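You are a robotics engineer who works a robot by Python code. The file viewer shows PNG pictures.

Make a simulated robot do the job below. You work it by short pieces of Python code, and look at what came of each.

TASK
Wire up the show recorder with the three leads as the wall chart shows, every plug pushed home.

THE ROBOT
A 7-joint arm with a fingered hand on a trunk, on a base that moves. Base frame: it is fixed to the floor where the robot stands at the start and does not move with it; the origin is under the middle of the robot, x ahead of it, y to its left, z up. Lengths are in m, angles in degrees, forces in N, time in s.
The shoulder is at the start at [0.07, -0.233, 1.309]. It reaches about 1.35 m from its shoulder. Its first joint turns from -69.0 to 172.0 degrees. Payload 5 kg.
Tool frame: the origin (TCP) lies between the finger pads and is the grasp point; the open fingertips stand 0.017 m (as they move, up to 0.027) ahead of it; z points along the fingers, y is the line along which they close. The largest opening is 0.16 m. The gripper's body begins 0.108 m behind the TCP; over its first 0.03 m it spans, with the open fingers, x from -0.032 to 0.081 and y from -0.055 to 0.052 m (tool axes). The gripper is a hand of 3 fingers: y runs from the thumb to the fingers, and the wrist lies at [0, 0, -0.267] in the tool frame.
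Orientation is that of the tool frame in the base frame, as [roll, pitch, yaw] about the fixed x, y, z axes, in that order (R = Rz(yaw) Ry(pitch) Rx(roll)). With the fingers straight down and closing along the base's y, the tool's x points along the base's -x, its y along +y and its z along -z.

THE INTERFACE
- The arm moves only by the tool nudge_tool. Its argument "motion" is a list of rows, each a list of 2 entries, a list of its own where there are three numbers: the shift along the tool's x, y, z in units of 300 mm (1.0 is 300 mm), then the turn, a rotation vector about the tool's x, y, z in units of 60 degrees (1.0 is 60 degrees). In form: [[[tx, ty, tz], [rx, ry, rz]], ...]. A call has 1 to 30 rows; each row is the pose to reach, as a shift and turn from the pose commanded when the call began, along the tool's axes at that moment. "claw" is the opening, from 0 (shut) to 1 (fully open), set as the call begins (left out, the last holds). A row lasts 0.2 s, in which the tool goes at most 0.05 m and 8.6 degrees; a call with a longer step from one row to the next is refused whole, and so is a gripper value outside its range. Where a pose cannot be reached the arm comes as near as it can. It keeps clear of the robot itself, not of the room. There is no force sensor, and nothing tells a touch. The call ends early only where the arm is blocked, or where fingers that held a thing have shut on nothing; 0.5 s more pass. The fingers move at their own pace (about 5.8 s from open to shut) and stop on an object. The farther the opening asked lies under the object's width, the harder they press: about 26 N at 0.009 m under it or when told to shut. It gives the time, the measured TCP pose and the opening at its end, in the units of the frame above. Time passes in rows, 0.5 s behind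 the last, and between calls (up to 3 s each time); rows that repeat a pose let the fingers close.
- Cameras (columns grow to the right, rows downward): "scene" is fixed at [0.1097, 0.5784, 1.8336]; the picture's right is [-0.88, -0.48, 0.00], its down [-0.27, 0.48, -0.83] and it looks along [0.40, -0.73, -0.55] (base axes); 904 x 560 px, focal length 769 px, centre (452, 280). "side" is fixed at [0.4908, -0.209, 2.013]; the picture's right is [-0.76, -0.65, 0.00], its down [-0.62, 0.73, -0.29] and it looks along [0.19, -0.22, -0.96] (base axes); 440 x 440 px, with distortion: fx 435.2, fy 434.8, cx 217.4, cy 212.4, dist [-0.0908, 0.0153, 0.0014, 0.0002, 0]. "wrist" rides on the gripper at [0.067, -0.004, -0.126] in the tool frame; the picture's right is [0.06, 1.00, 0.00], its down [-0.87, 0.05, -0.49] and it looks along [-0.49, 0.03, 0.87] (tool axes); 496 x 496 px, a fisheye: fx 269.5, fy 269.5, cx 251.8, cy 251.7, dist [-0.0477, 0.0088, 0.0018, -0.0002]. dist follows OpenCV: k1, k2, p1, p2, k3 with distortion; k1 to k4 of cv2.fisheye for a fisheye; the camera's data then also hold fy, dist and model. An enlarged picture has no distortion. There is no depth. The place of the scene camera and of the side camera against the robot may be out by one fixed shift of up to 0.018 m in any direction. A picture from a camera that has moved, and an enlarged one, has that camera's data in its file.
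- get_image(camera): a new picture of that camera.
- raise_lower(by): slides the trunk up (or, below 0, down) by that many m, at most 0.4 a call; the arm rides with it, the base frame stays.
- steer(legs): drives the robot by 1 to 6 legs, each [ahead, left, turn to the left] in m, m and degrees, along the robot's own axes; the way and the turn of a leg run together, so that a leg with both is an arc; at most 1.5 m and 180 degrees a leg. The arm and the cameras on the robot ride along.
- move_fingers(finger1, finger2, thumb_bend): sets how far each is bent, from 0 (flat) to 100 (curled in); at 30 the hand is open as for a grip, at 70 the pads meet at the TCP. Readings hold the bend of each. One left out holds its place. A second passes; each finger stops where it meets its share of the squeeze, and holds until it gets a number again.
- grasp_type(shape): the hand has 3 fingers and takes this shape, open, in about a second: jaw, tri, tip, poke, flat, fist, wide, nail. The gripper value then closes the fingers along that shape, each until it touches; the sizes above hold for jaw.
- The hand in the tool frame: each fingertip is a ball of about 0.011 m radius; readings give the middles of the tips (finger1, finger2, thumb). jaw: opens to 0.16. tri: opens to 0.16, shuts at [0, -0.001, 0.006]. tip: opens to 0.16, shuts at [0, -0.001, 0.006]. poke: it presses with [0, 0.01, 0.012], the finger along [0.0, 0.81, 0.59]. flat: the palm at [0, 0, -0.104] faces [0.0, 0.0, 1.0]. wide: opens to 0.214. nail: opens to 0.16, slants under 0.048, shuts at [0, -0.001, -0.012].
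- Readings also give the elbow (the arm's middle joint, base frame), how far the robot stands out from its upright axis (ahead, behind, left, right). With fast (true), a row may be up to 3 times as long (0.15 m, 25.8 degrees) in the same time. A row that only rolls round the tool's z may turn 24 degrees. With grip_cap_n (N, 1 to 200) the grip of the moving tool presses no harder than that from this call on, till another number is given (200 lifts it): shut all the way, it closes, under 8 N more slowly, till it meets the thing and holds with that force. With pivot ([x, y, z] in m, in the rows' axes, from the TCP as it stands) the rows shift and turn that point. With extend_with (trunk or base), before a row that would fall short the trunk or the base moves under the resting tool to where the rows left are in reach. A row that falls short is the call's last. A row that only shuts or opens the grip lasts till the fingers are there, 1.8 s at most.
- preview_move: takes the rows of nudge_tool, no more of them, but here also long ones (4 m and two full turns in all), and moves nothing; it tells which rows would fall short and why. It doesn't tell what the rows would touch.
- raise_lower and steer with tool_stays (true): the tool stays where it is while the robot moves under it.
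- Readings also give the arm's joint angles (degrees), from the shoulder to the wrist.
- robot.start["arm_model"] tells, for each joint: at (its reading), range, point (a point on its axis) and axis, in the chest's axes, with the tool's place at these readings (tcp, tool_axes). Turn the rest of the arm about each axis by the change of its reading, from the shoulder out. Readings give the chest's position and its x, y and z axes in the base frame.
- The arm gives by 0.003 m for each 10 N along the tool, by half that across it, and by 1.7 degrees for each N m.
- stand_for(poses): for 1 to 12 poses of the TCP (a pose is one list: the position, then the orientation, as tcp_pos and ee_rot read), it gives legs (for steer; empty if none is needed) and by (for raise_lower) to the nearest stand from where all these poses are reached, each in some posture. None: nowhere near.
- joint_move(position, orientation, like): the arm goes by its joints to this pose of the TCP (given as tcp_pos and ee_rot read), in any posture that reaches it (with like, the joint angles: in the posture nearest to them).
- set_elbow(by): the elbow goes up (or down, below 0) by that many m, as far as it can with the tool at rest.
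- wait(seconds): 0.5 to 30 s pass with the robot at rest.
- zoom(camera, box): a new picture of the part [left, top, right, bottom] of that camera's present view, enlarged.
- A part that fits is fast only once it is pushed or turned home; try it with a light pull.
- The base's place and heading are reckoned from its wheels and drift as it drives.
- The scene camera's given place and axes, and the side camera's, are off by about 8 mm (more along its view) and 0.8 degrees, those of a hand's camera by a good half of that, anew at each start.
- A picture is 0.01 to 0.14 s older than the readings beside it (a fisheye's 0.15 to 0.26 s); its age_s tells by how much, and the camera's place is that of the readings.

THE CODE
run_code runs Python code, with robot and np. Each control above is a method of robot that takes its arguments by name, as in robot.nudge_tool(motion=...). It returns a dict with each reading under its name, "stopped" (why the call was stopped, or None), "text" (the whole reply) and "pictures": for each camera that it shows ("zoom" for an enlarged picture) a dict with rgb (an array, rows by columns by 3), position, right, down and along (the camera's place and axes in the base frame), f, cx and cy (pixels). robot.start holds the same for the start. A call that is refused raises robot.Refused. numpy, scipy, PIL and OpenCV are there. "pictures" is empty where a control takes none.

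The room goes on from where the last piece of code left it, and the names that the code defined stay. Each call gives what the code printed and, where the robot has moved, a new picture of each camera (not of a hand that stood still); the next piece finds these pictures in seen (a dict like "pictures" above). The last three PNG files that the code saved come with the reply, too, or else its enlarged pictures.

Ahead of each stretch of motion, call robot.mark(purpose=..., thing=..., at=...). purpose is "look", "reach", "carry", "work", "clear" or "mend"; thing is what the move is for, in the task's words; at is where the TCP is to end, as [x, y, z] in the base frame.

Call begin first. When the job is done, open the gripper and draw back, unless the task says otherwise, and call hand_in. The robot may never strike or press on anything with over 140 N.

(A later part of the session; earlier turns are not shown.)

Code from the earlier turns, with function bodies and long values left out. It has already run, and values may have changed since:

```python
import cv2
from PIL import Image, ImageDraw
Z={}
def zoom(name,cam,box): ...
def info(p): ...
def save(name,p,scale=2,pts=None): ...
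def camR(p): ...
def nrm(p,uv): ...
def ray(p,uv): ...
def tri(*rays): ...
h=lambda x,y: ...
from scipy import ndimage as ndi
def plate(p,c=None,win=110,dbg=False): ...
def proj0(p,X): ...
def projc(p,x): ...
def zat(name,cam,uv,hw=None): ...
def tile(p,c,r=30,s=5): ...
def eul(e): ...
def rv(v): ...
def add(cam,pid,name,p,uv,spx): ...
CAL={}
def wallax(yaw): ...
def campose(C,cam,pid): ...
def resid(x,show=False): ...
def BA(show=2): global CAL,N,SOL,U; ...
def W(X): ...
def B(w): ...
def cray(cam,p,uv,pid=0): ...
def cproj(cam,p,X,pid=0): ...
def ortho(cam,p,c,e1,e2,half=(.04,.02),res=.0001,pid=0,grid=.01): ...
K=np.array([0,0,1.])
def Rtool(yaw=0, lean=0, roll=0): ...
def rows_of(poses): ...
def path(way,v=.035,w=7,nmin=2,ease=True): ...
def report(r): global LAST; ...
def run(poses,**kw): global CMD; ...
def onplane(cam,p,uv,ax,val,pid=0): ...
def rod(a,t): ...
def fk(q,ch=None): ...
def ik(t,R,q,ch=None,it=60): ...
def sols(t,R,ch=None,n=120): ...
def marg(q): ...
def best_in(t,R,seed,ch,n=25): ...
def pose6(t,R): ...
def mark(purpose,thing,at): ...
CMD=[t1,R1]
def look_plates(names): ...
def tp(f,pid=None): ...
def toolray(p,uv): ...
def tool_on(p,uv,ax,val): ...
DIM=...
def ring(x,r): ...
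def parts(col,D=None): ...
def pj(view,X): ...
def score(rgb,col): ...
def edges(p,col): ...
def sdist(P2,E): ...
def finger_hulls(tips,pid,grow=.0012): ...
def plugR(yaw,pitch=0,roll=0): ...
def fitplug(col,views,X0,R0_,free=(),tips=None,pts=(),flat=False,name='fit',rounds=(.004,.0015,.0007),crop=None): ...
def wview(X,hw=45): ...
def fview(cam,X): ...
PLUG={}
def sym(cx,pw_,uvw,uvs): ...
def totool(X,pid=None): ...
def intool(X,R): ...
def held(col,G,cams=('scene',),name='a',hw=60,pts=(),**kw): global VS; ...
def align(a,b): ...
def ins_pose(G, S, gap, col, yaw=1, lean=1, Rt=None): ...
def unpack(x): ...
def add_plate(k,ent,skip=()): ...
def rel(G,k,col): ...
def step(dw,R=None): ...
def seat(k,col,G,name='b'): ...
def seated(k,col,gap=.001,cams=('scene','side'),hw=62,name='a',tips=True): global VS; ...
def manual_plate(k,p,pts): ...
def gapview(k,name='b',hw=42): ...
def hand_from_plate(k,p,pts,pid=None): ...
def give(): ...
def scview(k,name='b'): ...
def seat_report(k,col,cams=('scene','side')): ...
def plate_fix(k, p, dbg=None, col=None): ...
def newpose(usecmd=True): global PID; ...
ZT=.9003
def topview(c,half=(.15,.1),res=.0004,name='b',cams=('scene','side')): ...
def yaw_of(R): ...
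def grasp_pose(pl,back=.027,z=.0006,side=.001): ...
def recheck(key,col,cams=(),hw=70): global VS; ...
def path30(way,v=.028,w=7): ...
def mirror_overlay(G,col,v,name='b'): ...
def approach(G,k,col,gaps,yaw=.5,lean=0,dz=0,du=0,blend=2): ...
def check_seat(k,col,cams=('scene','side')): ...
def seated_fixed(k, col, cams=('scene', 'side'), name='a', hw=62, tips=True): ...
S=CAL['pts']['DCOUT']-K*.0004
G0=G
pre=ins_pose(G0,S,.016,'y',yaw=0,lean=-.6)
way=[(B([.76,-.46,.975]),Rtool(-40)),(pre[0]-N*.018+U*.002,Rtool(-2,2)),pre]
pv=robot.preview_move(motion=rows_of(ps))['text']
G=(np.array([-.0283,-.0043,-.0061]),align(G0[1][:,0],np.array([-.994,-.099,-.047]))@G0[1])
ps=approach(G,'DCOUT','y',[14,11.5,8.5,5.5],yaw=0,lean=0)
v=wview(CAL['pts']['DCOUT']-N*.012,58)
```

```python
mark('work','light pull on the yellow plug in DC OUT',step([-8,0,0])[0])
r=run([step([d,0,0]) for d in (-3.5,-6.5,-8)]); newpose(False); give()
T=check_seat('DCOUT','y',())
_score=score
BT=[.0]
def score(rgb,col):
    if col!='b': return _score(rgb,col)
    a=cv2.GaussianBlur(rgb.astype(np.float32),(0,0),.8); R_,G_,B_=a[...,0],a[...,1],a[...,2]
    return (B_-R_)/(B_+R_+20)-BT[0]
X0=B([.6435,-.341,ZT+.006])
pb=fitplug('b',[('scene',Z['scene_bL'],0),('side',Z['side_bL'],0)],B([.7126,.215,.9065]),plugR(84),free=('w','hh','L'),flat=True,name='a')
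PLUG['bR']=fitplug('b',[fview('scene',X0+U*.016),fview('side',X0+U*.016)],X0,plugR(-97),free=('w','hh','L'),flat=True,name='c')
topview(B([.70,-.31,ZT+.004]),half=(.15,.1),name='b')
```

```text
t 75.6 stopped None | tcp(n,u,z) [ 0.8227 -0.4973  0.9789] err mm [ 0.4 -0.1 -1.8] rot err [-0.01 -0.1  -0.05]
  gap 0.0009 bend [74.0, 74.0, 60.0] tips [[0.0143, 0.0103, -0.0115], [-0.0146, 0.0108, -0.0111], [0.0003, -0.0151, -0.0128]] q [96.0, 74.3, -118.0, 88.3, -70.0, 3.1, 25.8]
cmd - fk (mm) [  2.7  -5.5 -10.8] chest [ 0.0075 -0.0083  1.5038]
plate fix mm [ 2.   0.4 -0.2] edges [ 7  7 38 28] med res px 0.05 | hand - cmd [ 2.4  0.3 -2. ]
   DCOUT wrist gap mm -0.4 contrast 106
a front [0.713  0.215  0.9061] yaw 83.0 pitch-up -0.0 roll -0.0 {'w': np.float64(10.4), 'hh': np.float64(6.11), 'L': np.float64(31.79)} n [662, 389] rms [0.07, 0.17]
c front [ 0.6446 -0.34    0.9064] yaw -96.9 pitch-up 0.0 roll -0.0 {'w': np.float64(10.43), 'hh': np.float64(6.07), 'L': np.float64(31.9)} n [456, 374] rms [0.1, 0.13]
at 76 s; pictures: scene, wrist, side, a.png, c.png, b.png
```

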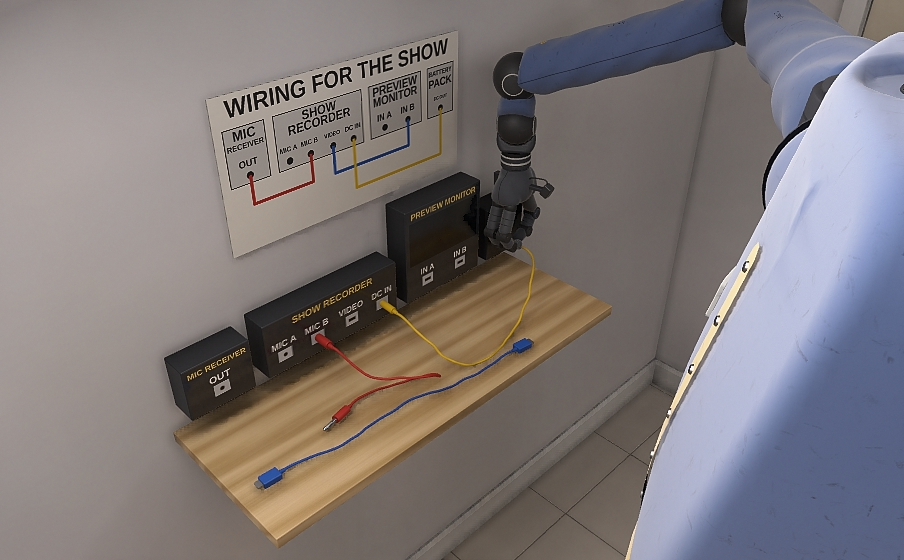

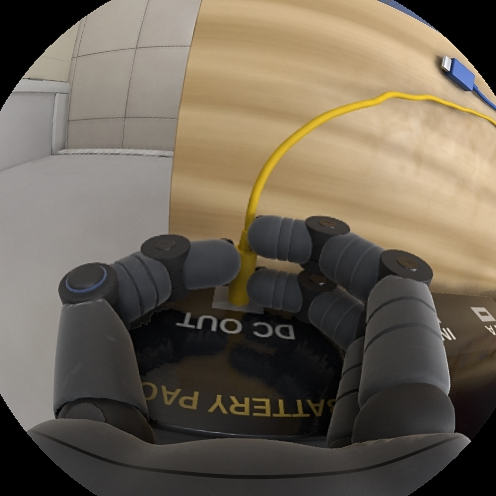

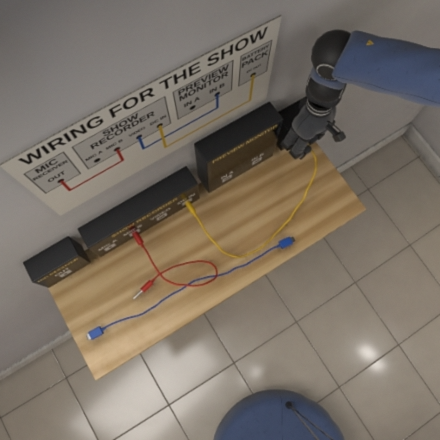

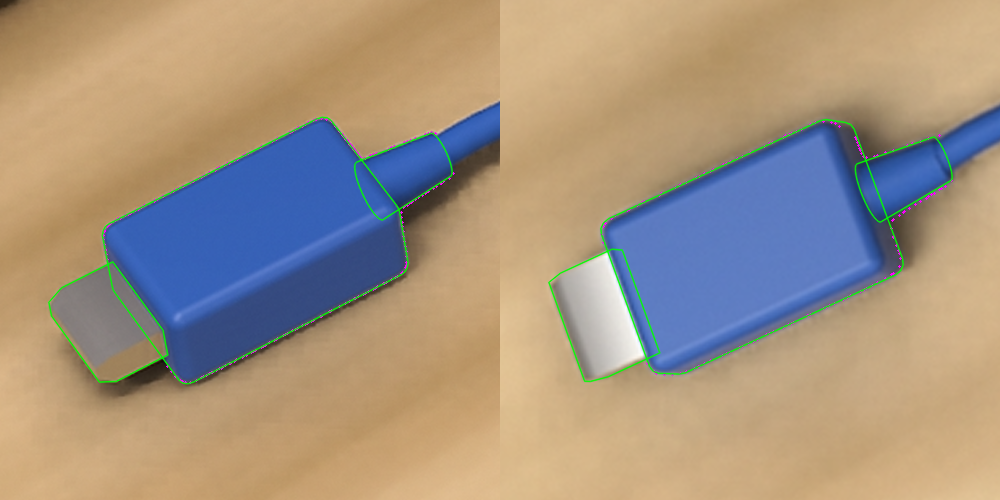

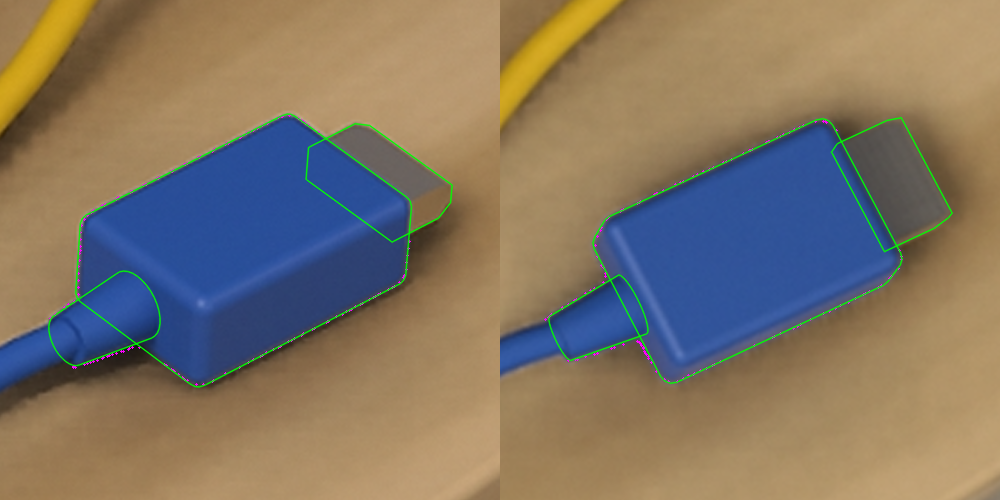

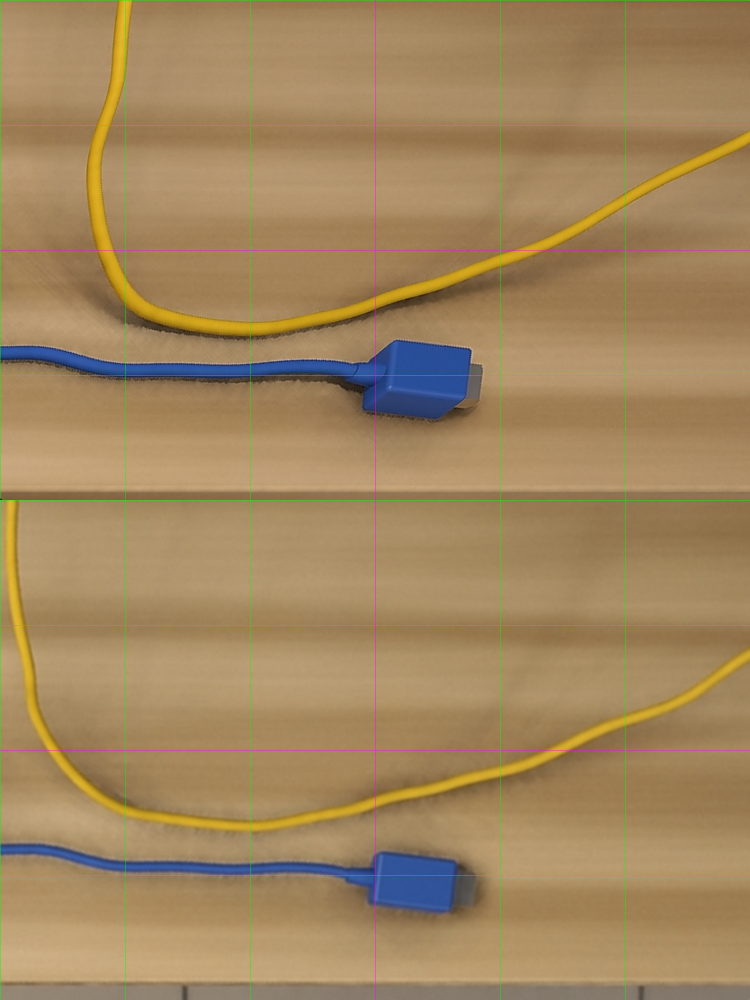

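```python
DIM['b'].update(w=.0104,hh=.0061,L=.032)
def tray(cam,p,uv,pid):
    o,d=cray(cam,p,uv,pid); t,R=CAL['pose'][pid]; return R.T@(o-t),R.T@d
c=tp([-.035,-.02,-.12])
pa=fview('scene',c)[1]; pb_=fview('side',c)[1]
def wire(cam,p,pid,lo,hi,im=None,col=(0,255,0)):
    im=(255*(p['rgb']/255.)**.7).astype(np.uint8) if im is None else im
    C=[np.array([x,y,z]) for x in(lo[0],hi[0]) for y in(lo[1],hi[1]) for z in(lo[2],hi[2])]
    for i in range(8):
        for j in range(i):
            if (C[i]!=C[j]).sum()==1: cv2.line(im,*[tuple(np.round(cproj(cam,p,tp(C[k],pid))).astype(int).tolist()) for k in(i,j)],col,1,cv2.LINE_AA)
    return im
print('box top outer corner (+y side)',*tri(tray('scene',Z['sc_hand0'],(326,57),0),tray('scene',Z['sc_hand2'],(296,160),1)))
print('box bottom outer corner (+y side)',*tri(tray('scene',Z['sc_hand0'],(320,123),0),tray('scene',Z['sc_hand2'],(303,219),1)))
Image.fromarray(np.hstack([wire('scene',Z['sc_hand0'],0,[-.032,-.05,-.167],[.032,.05,-.104])[:,200:700],wire('scene',Z['sc_hand2'],1,[-.032,-.05,-.167],[.032,.05,-.104])[:,150:650]])).save('a.png')
p=zoom('tmp','scene',[455,150,575,260]); Image.fromarray(wire('scene',p,PID,[-.032,-.05,-.167],[.032,.05,-.104])).save('b.png')
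```

```text
box top outer corner (+y side) [-0.049   0.0069 -0.1559] [0.0003, 0.0003]
box bottom outer corner (+y side) [-0.0494  0.0052 -0.1255] [0.0003, 0.0003]
at 76 s; pictures: a.png, b.png
```

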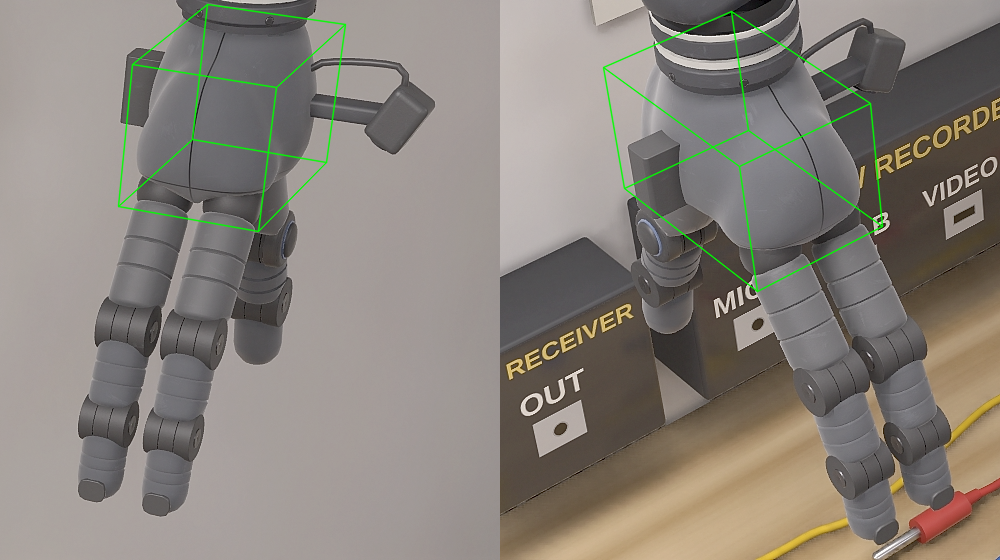

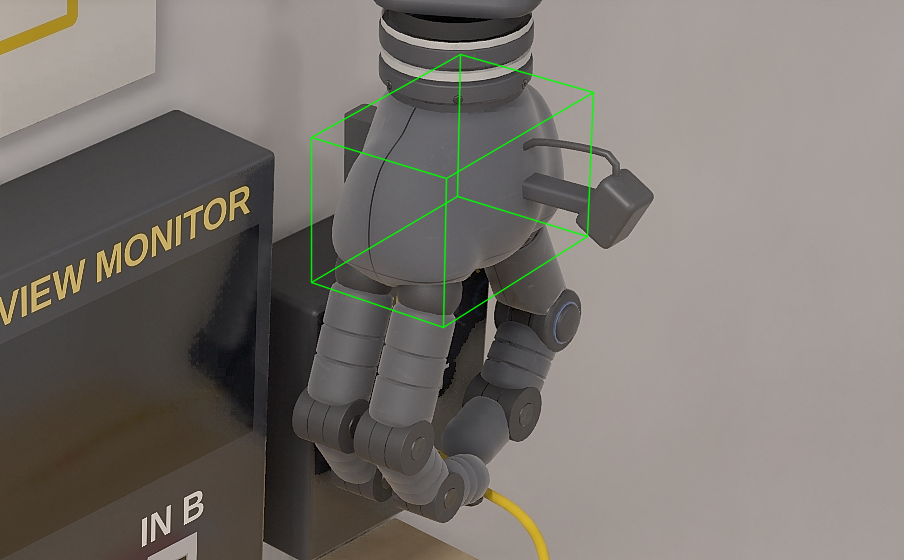

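```python
def grasp_pose(pl,back=.027,z=.0006,side=.001,lean=0):
    X,R=pl[:2]; Rg=Rtool(yaw_of(R)); t=X+Rg[:,0]*back+Rg[:,1]*side; t[2]=ZT+z
    return t,Rtool(yaw_of(R),lean)
tg,Rg=grasp_pose(PLUG['bR'],back=.0259,z=.0018,side=.0003,lean=10); print(W(tg))
mark('clear','yellow plug in DC OUT',step([-10,0,40])[0])
r=run([step([2,0,0]),step([2,0,0]),step([1,0,4])],claw=.175)
mark('reach','blue lead, right plug',tg)
w=W(CMD[0])
way=[(B(w+[-.015,0,.035]),CMD[1]),(B([.735,-.42,1.03]),Rtool(-42,6)),(tg+K*.06+N*.008-U*.008,Rtool(-91,10)),(tg+K*.03,Rg),(tg+K*.009,Rg)]
ps=path30(way,v=.03); pv=robot.preview_move(motion=rows_of(ps))['text']; print(len(ps),pv); assert 'every row' in pv
print(robot.preview_move(motion=rows_of(way+[(tg,Rg),(B([.72,-.35,.99]),Rtool(-40,11)),(B([.835,-.363,.98]),Rtool(3,12))]))['text'])
r=run(ps); newpose()
BT[0]=.02
pl=recheck('bR','b',cams=('scene','side'))
T=seated_fixed('DCOUT','y',name='b',hw=0,tips=False); T=seated_fixed('DCIN','y',name='c',hw=0,tips=False)
```

```text
[ 0.648  -0.3144  0.9021]
t 76.7 stopped None | tcp(n,u,z) [ 0.8228 -0.4982  0.9847] err mm [-0.5 -1.   0. ] rot err [-0.11  0.   -0.05]
  gap 0.0225 bend [69.0, 69.0, 53.0] tips [[0.0147, 0.024, -0.0117], [-0.0143, 0.0238, -0.0107], [0.0, -0.0262, -0.0131]] q [96.3, 74.5, -117.8, 88.5, -70.5, 3.2, 25.6]
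24 every row is in reach
fingertips at the last pose, as now bent (base frame): [[0.553, -0.489, 0.92], [0.54, -0.516, 0.925], [0.501, -0.481, 0.924]]
every row is in reach
fingertips at the last pose, as now bent (base frame): [[0.677, -0.569, 0.988], [0.706, -0.577, 0.994], [0.678, -0.621, 0.993]]
t 82.0 stopped None | tcp(n,u,z) [ 0.6495 -0.3146  0.9113] err mm [ 1.5 -0.3  0.2] rot err [-0.01 -0.1  -0.04]
  gap 0.0256 bend [68.0, 68.0, 53.0] tips [[0.0152, 0.0247, -0.0121], [-0.0145, 0.0255, -0.0109], [0.0, -0.0262, -0.0131]] q [87.1, 66.0, -119.2, 116.6, -71.6, -18.0, 164.4]
expected plug front in tool [-0.0246 -0.0007  0.0092] axis [-0.9847 -0.0004  0.1745] yaw to fingers -0.0, pitch down 10.0
a front [ 0.6443 -0.3394  0.9068] yaw -97.0 pitch-up 0.0 roll -0.0 {} n [568, 328, 0] rms [0.17, 0.22, None]
plug front in tool [-0.0241 -0.0011  0.0087] axis [-0.9847 -0.002   0.1745] yaw to fingers -0.1, pitch down 10.0
   DCOUT scene gap mm -2.0 contrast 0
   DCOUT side gap mm 0.0 contrast 57
   DCIN scene gap mm 0.1 contrast 95
   DCIN side gap mm 0.5 contrast 50
at 82 s; pictures: scene, wrist, side, a.png, b.png, c.png
```

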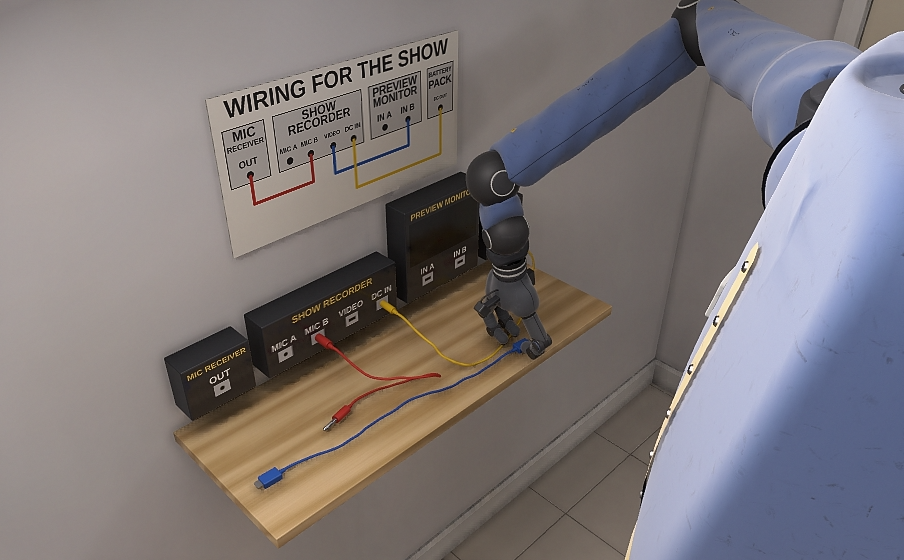

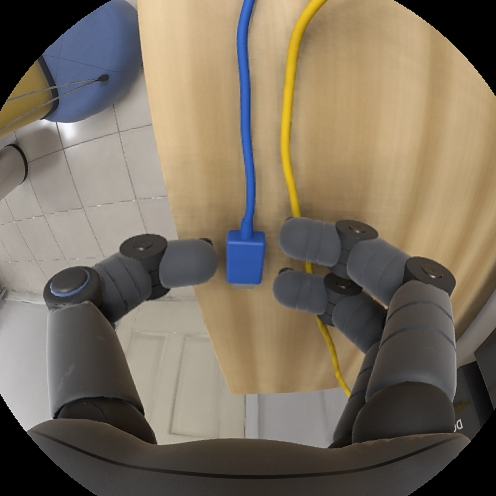

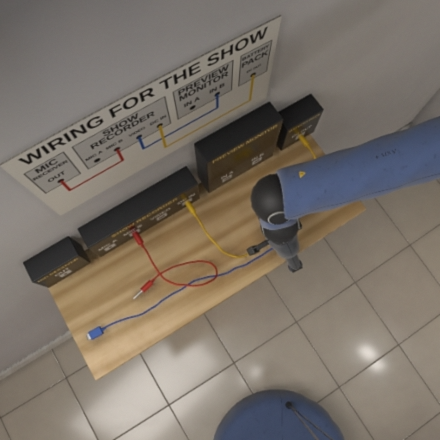

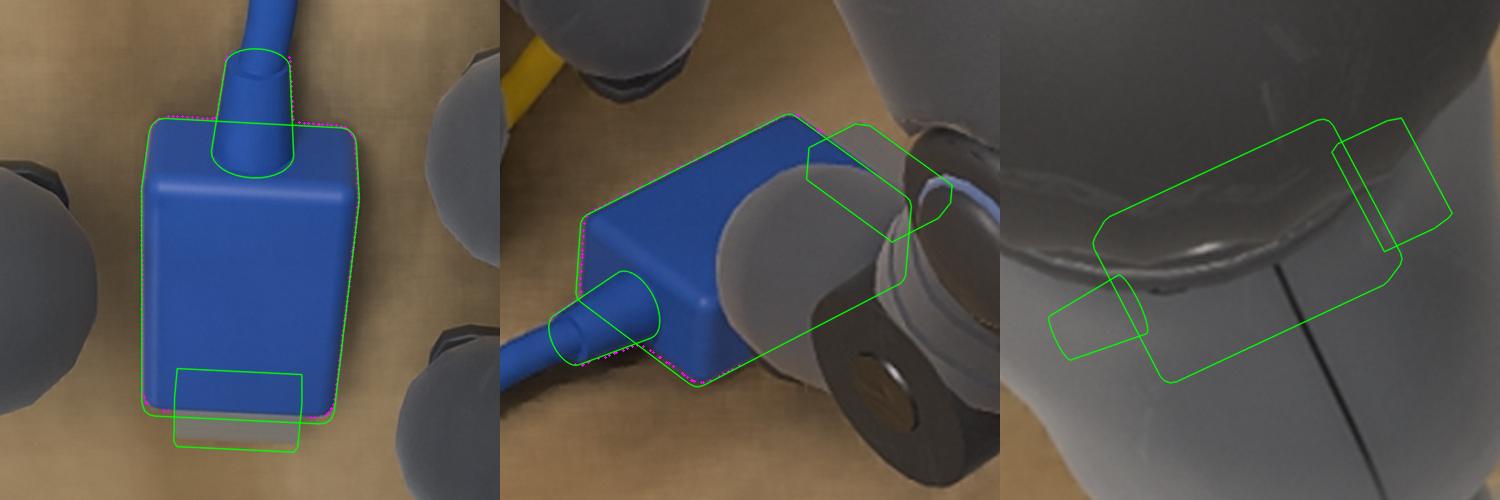

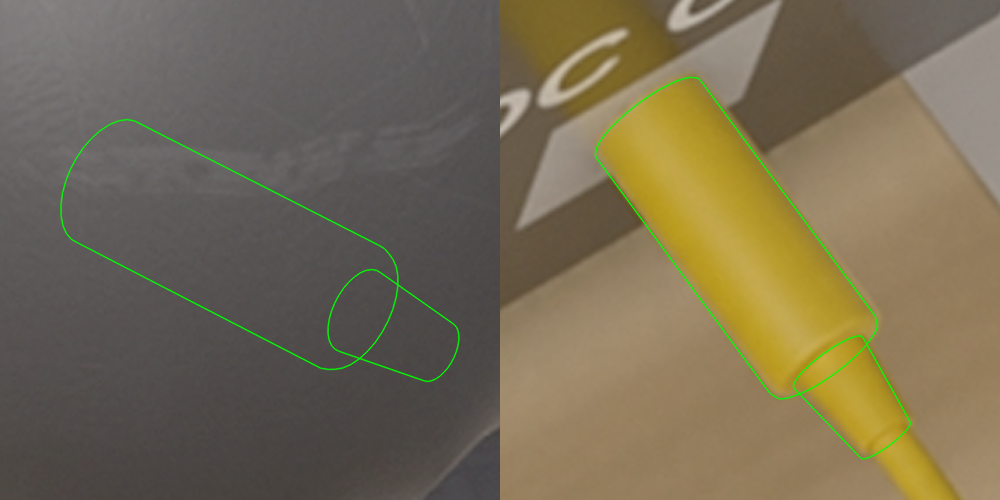

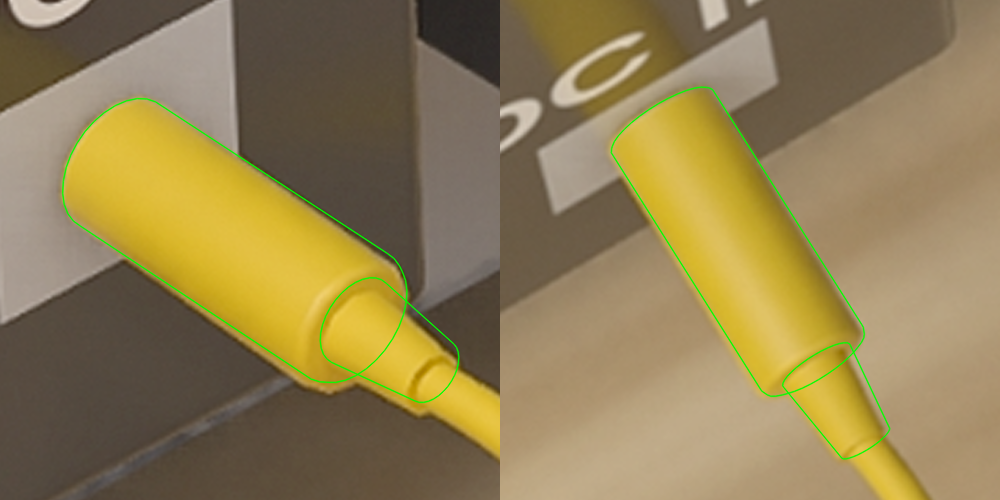

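```python
bk=Rtool(-97)[:,0]
p1=(CMD[0]+bk*.0007-K*.0092,CMD[1])
r=run([(CMD[0]+bk*.0005-K*.006,CMD[1]),p1])
r=run([p1]*6,claw=0,grip_cap_n=7)
BT[0]=.12
newpose(); G=intool(*pl[:2]); G0=held('b',G,hw=62); save('b',VS[0][1],2)
```

```text
t 82.7 stopped None | tcp(n,u,z) [ 0.6498 -0.3131  0.903 ] err mm [1.6 0.6 1.1] rot err [-0.17  0.1   0.15]
  gap 0.0262 bend [68.0, 68.0, 53.0] tips [[0.015, 0.0251, -0.0127], [-0.0145, 0.0255, -0.0109], [0.0, -0.0262, -0.0131]] q [86.3, 65.8, -119.2, 116.3, -70.8, -18.6, 164.3]
t 84.6 stopped None | tcp(n,u,z) [ 0.65   -0.3129  0.9028] err mm [1.9 0.8 0.9] rot err [-0.17  0.2   0.15]
  gap 0.0205 bend [69.0, 72.0, 57.0] tips [[0.0143, 0.0238, -0.0137], [-0.0154, 0.0183, -0.0116], [0.0002, -0.0185, -0.0143]] q [86.3, 65.9, -119.2, 116.3, -70.7, -18.7, 164.2]
plug front in tool [-0.0266 -0.0011 -0.0001] axis [-0.9851 -0.0005  0.1719] yaw to fingers -0.0, pitch down 9.9
a front [ 0.6429 -0.3375  0.9052] yaw -104.0 pitch-up -3.3 roll 3.1 {} n [418, 112] rms [0.21, 0.43]
plug front in tool [-0.0247 -0.0027  0.0012] axis [-0.9664 -0.122   0.2262] yaw to fingers -7.0, pitch down 13.1
at 85 s; pictures: scene, wrist, side, a.png, b.png
```

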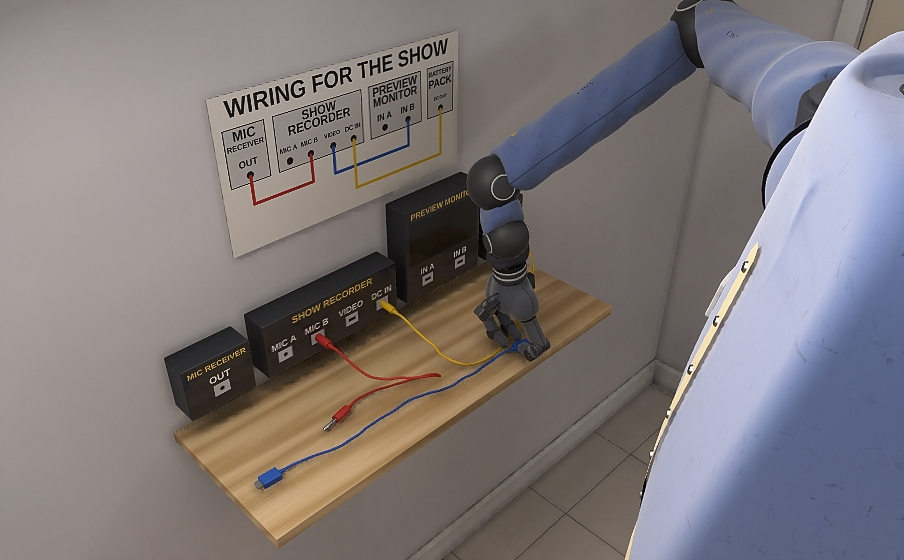

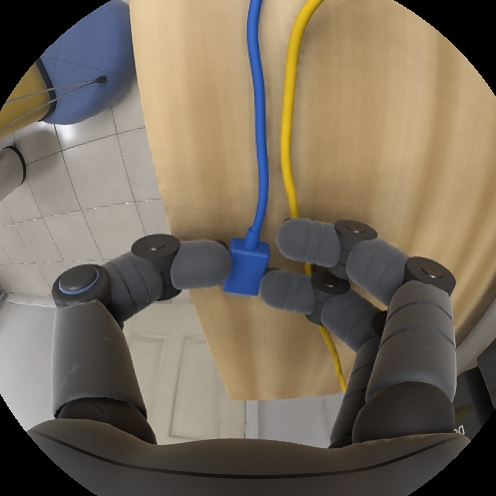

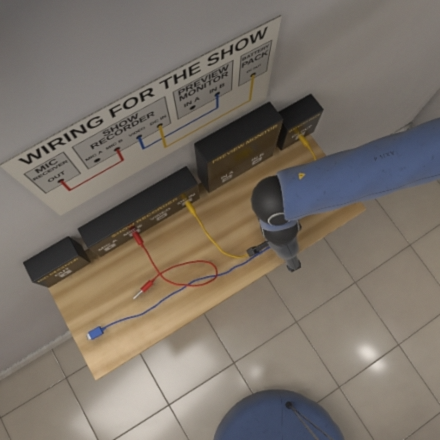

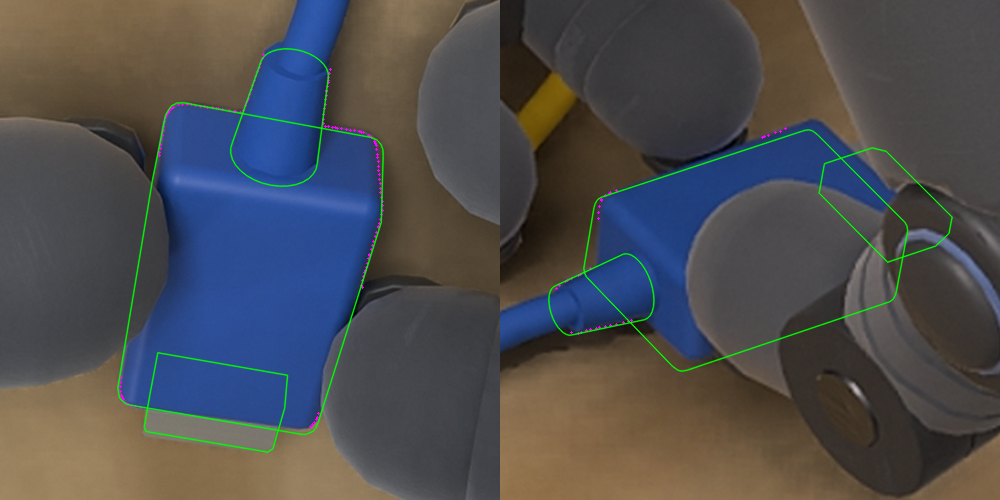

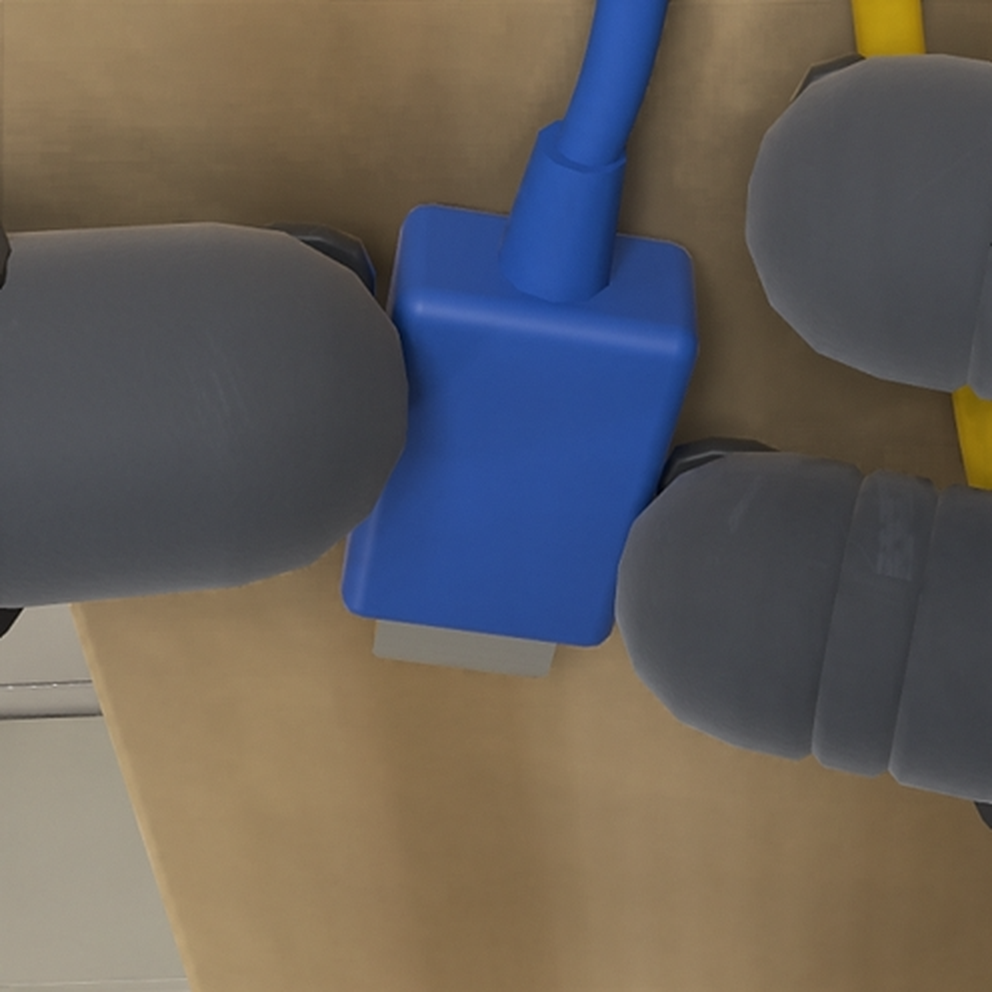

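```python
S=CAL['pts']['INB']-K*.0004
mark('carry','blue lead, right plug to IN B',ins_pose(G,S,0,'b')[0])
p1=step([0,0,2.2])
r=run([p1]*4,claw=0,grip_cap_n=10)
newpose(); G1=held('b',G0,hw=62); save('b',VS[0][1],2)
```

```text
t 85.9 stopped None | tcp(n,u,z) [ 0.6481 -0.3141  0.9036] err mm [-0.  -0.5 -0.5] rot err [-0.01 -0.1  -0.04]
  gap 0.0161 bend [72.0, 71.0, 58.0] tips [[0.0155, 0.0177, -0.0139], [-0.0154, 0.0183, -0.0116], [-0.0003, -0.018, -0.0143]] q [86.3, 65.8, -119.2, 116.3, -71.1, -18.5, 164.3]
a front [ 0.6424 -0.339   0.9058] yaw -105.4 pitch-up -1.1 roll 3.3 {} n [303, 221] rms [0.17, 0.27]
plug front in tool [-0.0257 -0.0027  0.0027] axis [-0.9703 -0.1478  0.1913] yaw to fingers -8.5, pitch down 11.0
at 86 s; pictures: scene, wrist, side, a.png, b.png
```

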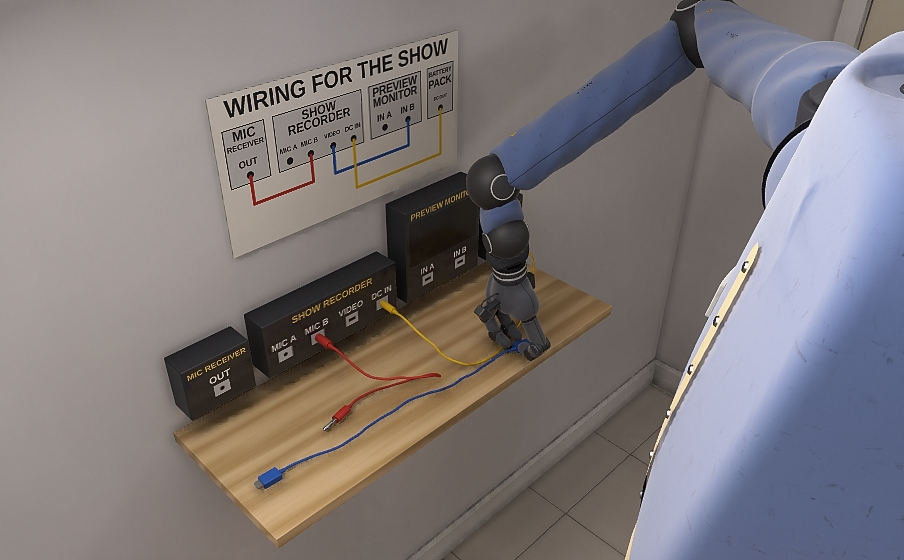

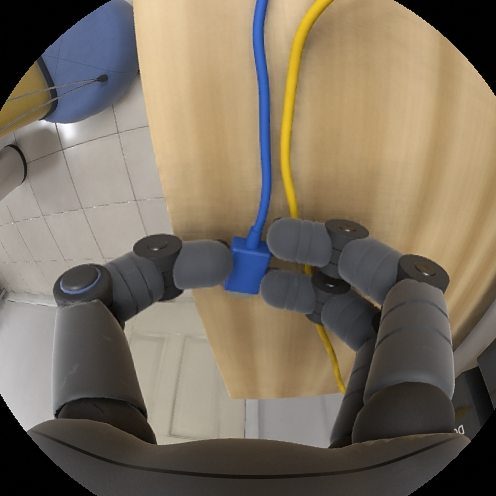

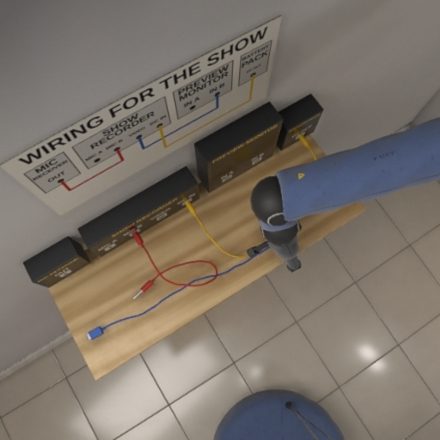

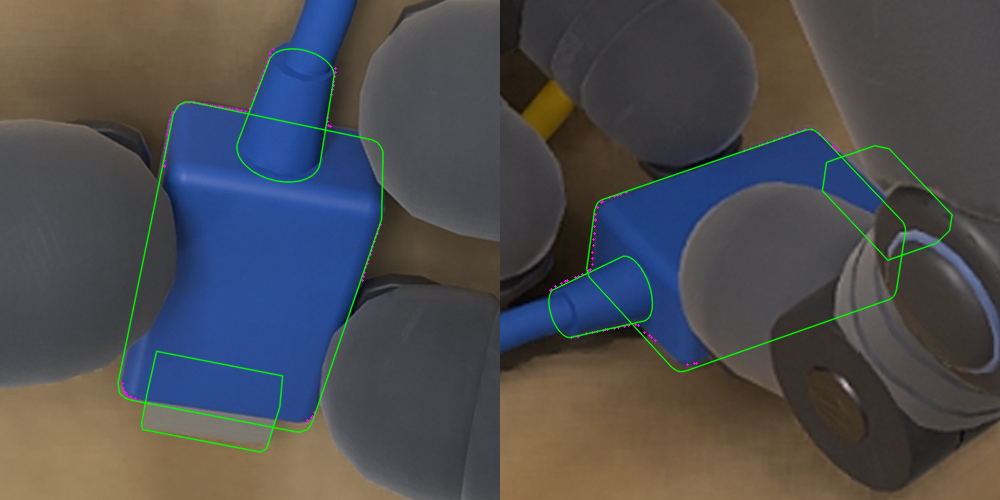

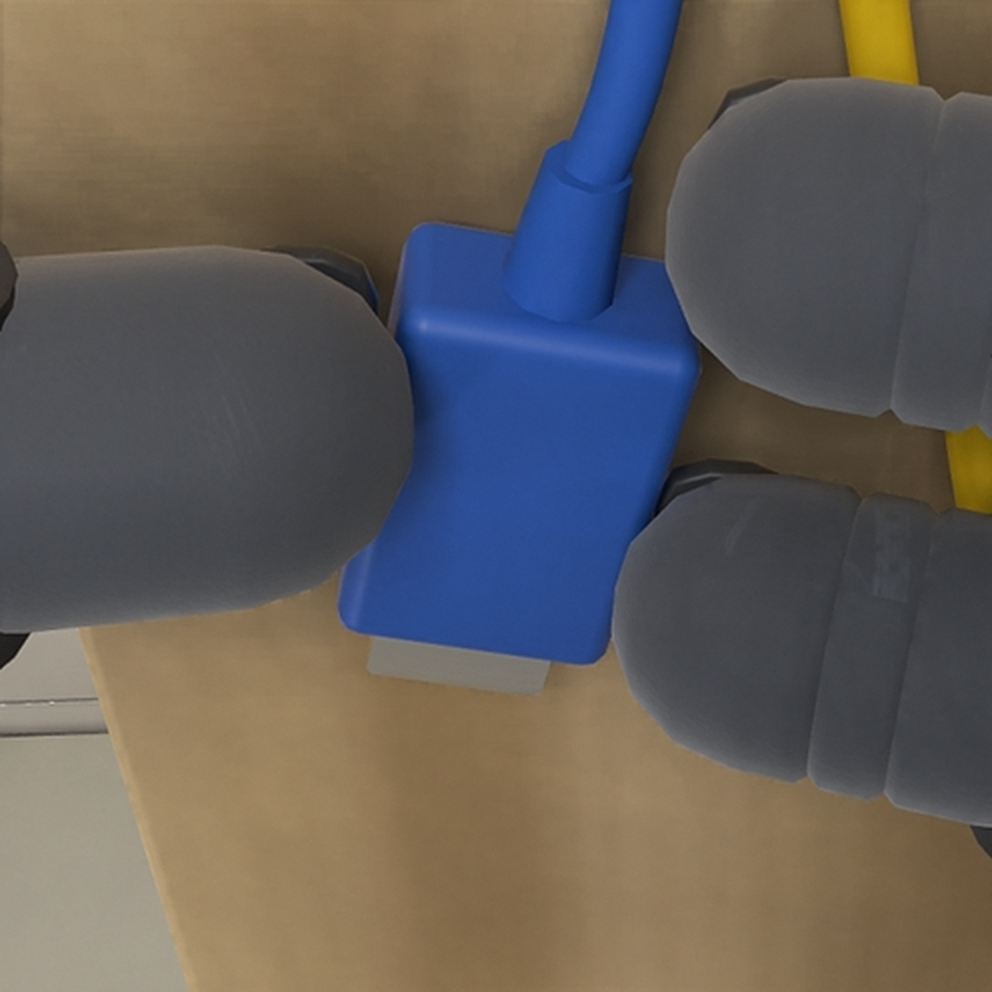

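```python
p1=step([0,0,1.0])
r=run([p1]*3,claw=0,grip_cap_n=25)
newpose(); G1=held('b',G1,hw=62); save('b',VS[0][1],2)
```

```text
t 87.0 stopped None | tcp(n,u,z) [ 0.6477 -0.3131  0.9065] err mm [-0.5  0.5  1.4] rot err [-0.01  0.   -0.04]
  gap 0.0109 bend [73.0, 71.0, 59.0] tips [[0.0147, 0.0141, -0.0143], [-0.0156, 0.0176, -0.0108], [-0.0008, -0.0181, -0.0133]] q [86.4, 65.9, -119.1, 116.4, -71.2, -18.4, 164.3]
a front [ 0.6435 -0.339   0.9061] yaw -104.4 pitch-up -1.5 roll 3.3 {} n [223, 162] rms [0.16, 0.33]
plug front in tool [-0.0255 -0.0014  0.0039] axis [-0.9715 -0.1304  0.1982] yaw to fingers -7.5, pitch down 11.4
at 87 s; pictures: scene, wrist, side, a.png, b.png
```

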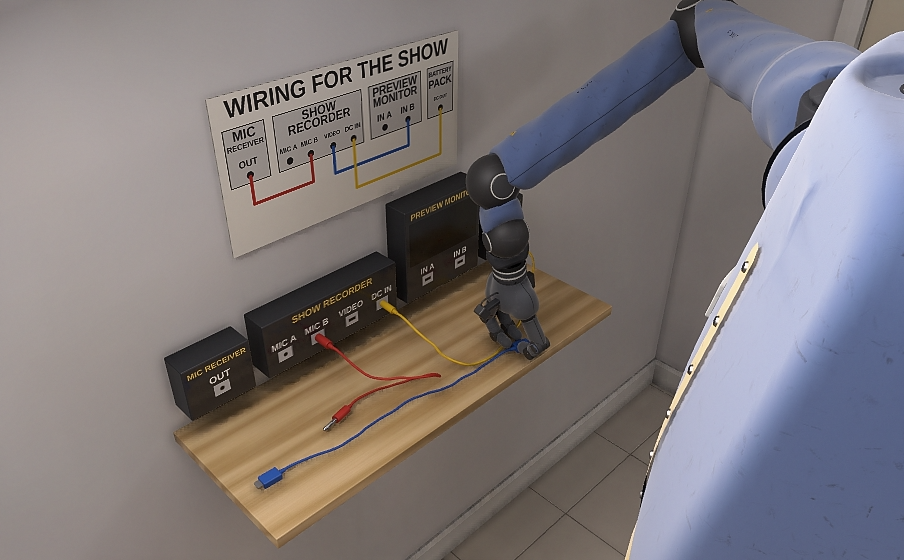

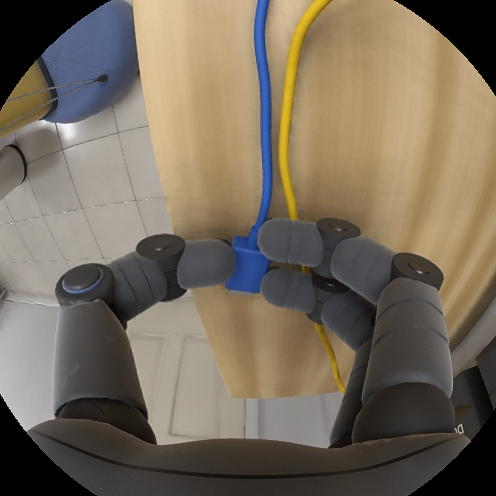

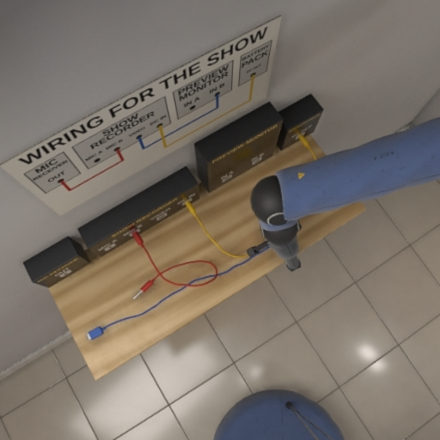

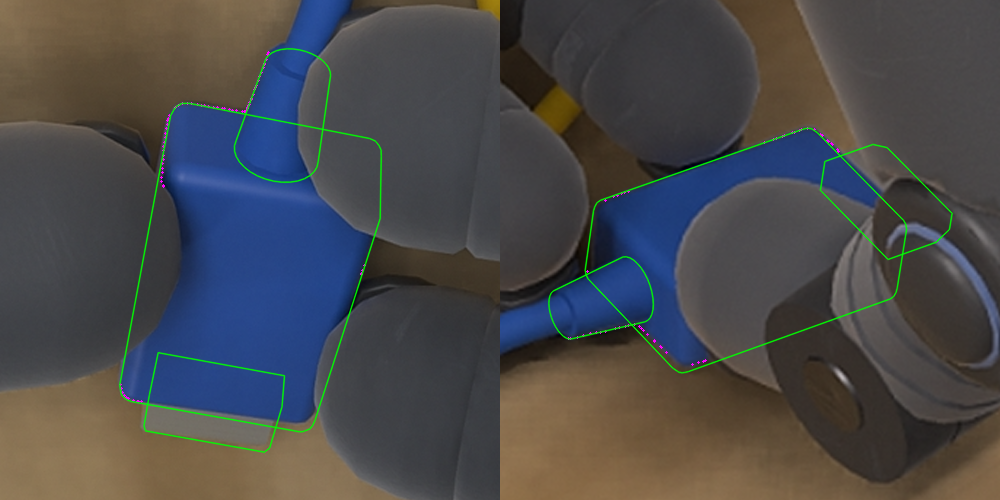

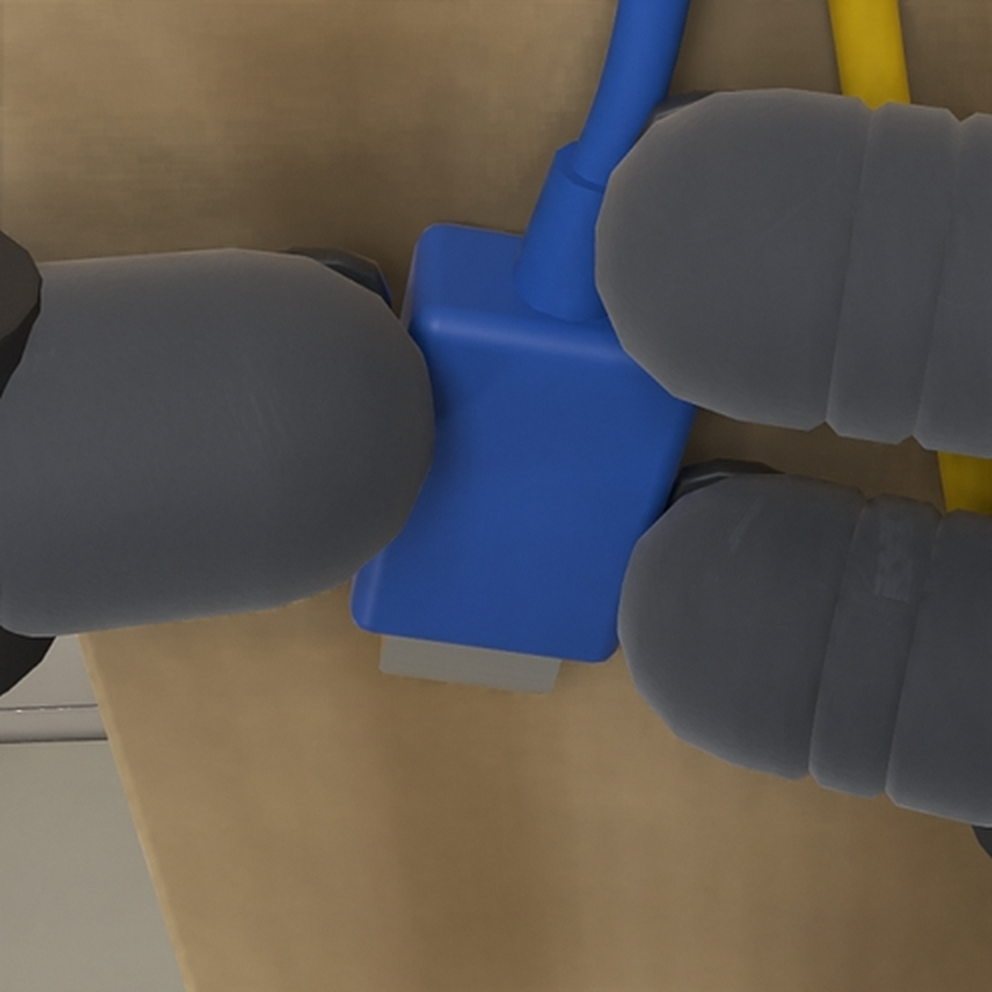

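```python
_edges=edges
def edges(p,col):
    if col!='b': return _edges(p,col)
    a=cv2.GaussianBlur(p['rgb'].astype(np.float32),(0,0),1.0); c=a[...,2]-a[...,0]; s=c/(a[...,2]+a[...,0]+20)
    gy,gx=np.gradient(c); m=np.hypot(gx,gy); yy,xx=np.nonzero(m>3.5); d=np.c_[gx[yy,xx],gy[yy,xx]]/m[yy,xx,None]
    sm=lambda im,k: ndi.map_coordinates(im,[yy+k*d[:,1],xx+k*d[:,0]],order=1,mode='nearest')
    m0,m1,m2=sm(m,-1),m[yy,xx],sm(m,1); ok=(m1>=m0)&(m1>m2)&(sm(s,3)>.11)&(sm(s,-3)<.06)
    off=.5*(m0-m2)/(m0-2*m1+m2-1e-9)
    return (np.c_[xx,yy]+d*off[:,None])[ok]
G0=held('b',G1,hw=62,name='c')
w=W(CMD[0])
r=run(path([(B(w+[0,0,.015]),CMD[1]),(B(w+[.02,-.003,.055]),Rtool(-72,10))],v=.012))
newpose(); G=held('b',G0,hw=62,cams=('scene','side')); save('b',VS[0][1],2)
```

```text
c front [ 0.6434 -0.3389  0.9061] yaw -104.4 pitch-up -2.2 roll 4.6 {} n [196, 140] rms [0.22, 0.33]
plug front in tool [-0.0255 -0.0015  0.0039] axis [-0.9691 -0.1307  0.2093] yaw to fingers -7.5, pitch down 12.1
t 89.1 stopped None | tcp(n,u,z) [ 0.6687 -0.3151  0.9605] err mm [0.6 1.6 0.4] rot err [ 0.16  0.1  -0.25]
  gap 0.0053 bend [77.0, 70.0, 60.0] tips [[0.0148, 0.0071, -0.017], [-0.0152, 0.0199, -0.0089], [-0.0005, -0.0146, -0.0122]] q [92.3, 68.5, -118.8, 120.0, -74.2, -18.9, 140.2]
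a front [ 0.6713 -0.3408  0.9647] yaw -91.4 pitch-up 9.8 roll -5.1 {} n [34, 75, 0] rms [0.3, 0.3, None]
plug front in tool [-0.0247 -0.0048 -0.0002] axis [-0.944  -0.33   -0.0064] yaw to fingers -19.3, pitch down -0.4
at 89 s; pictures: scene, wrist, side, c.png, a.png, b.png
```

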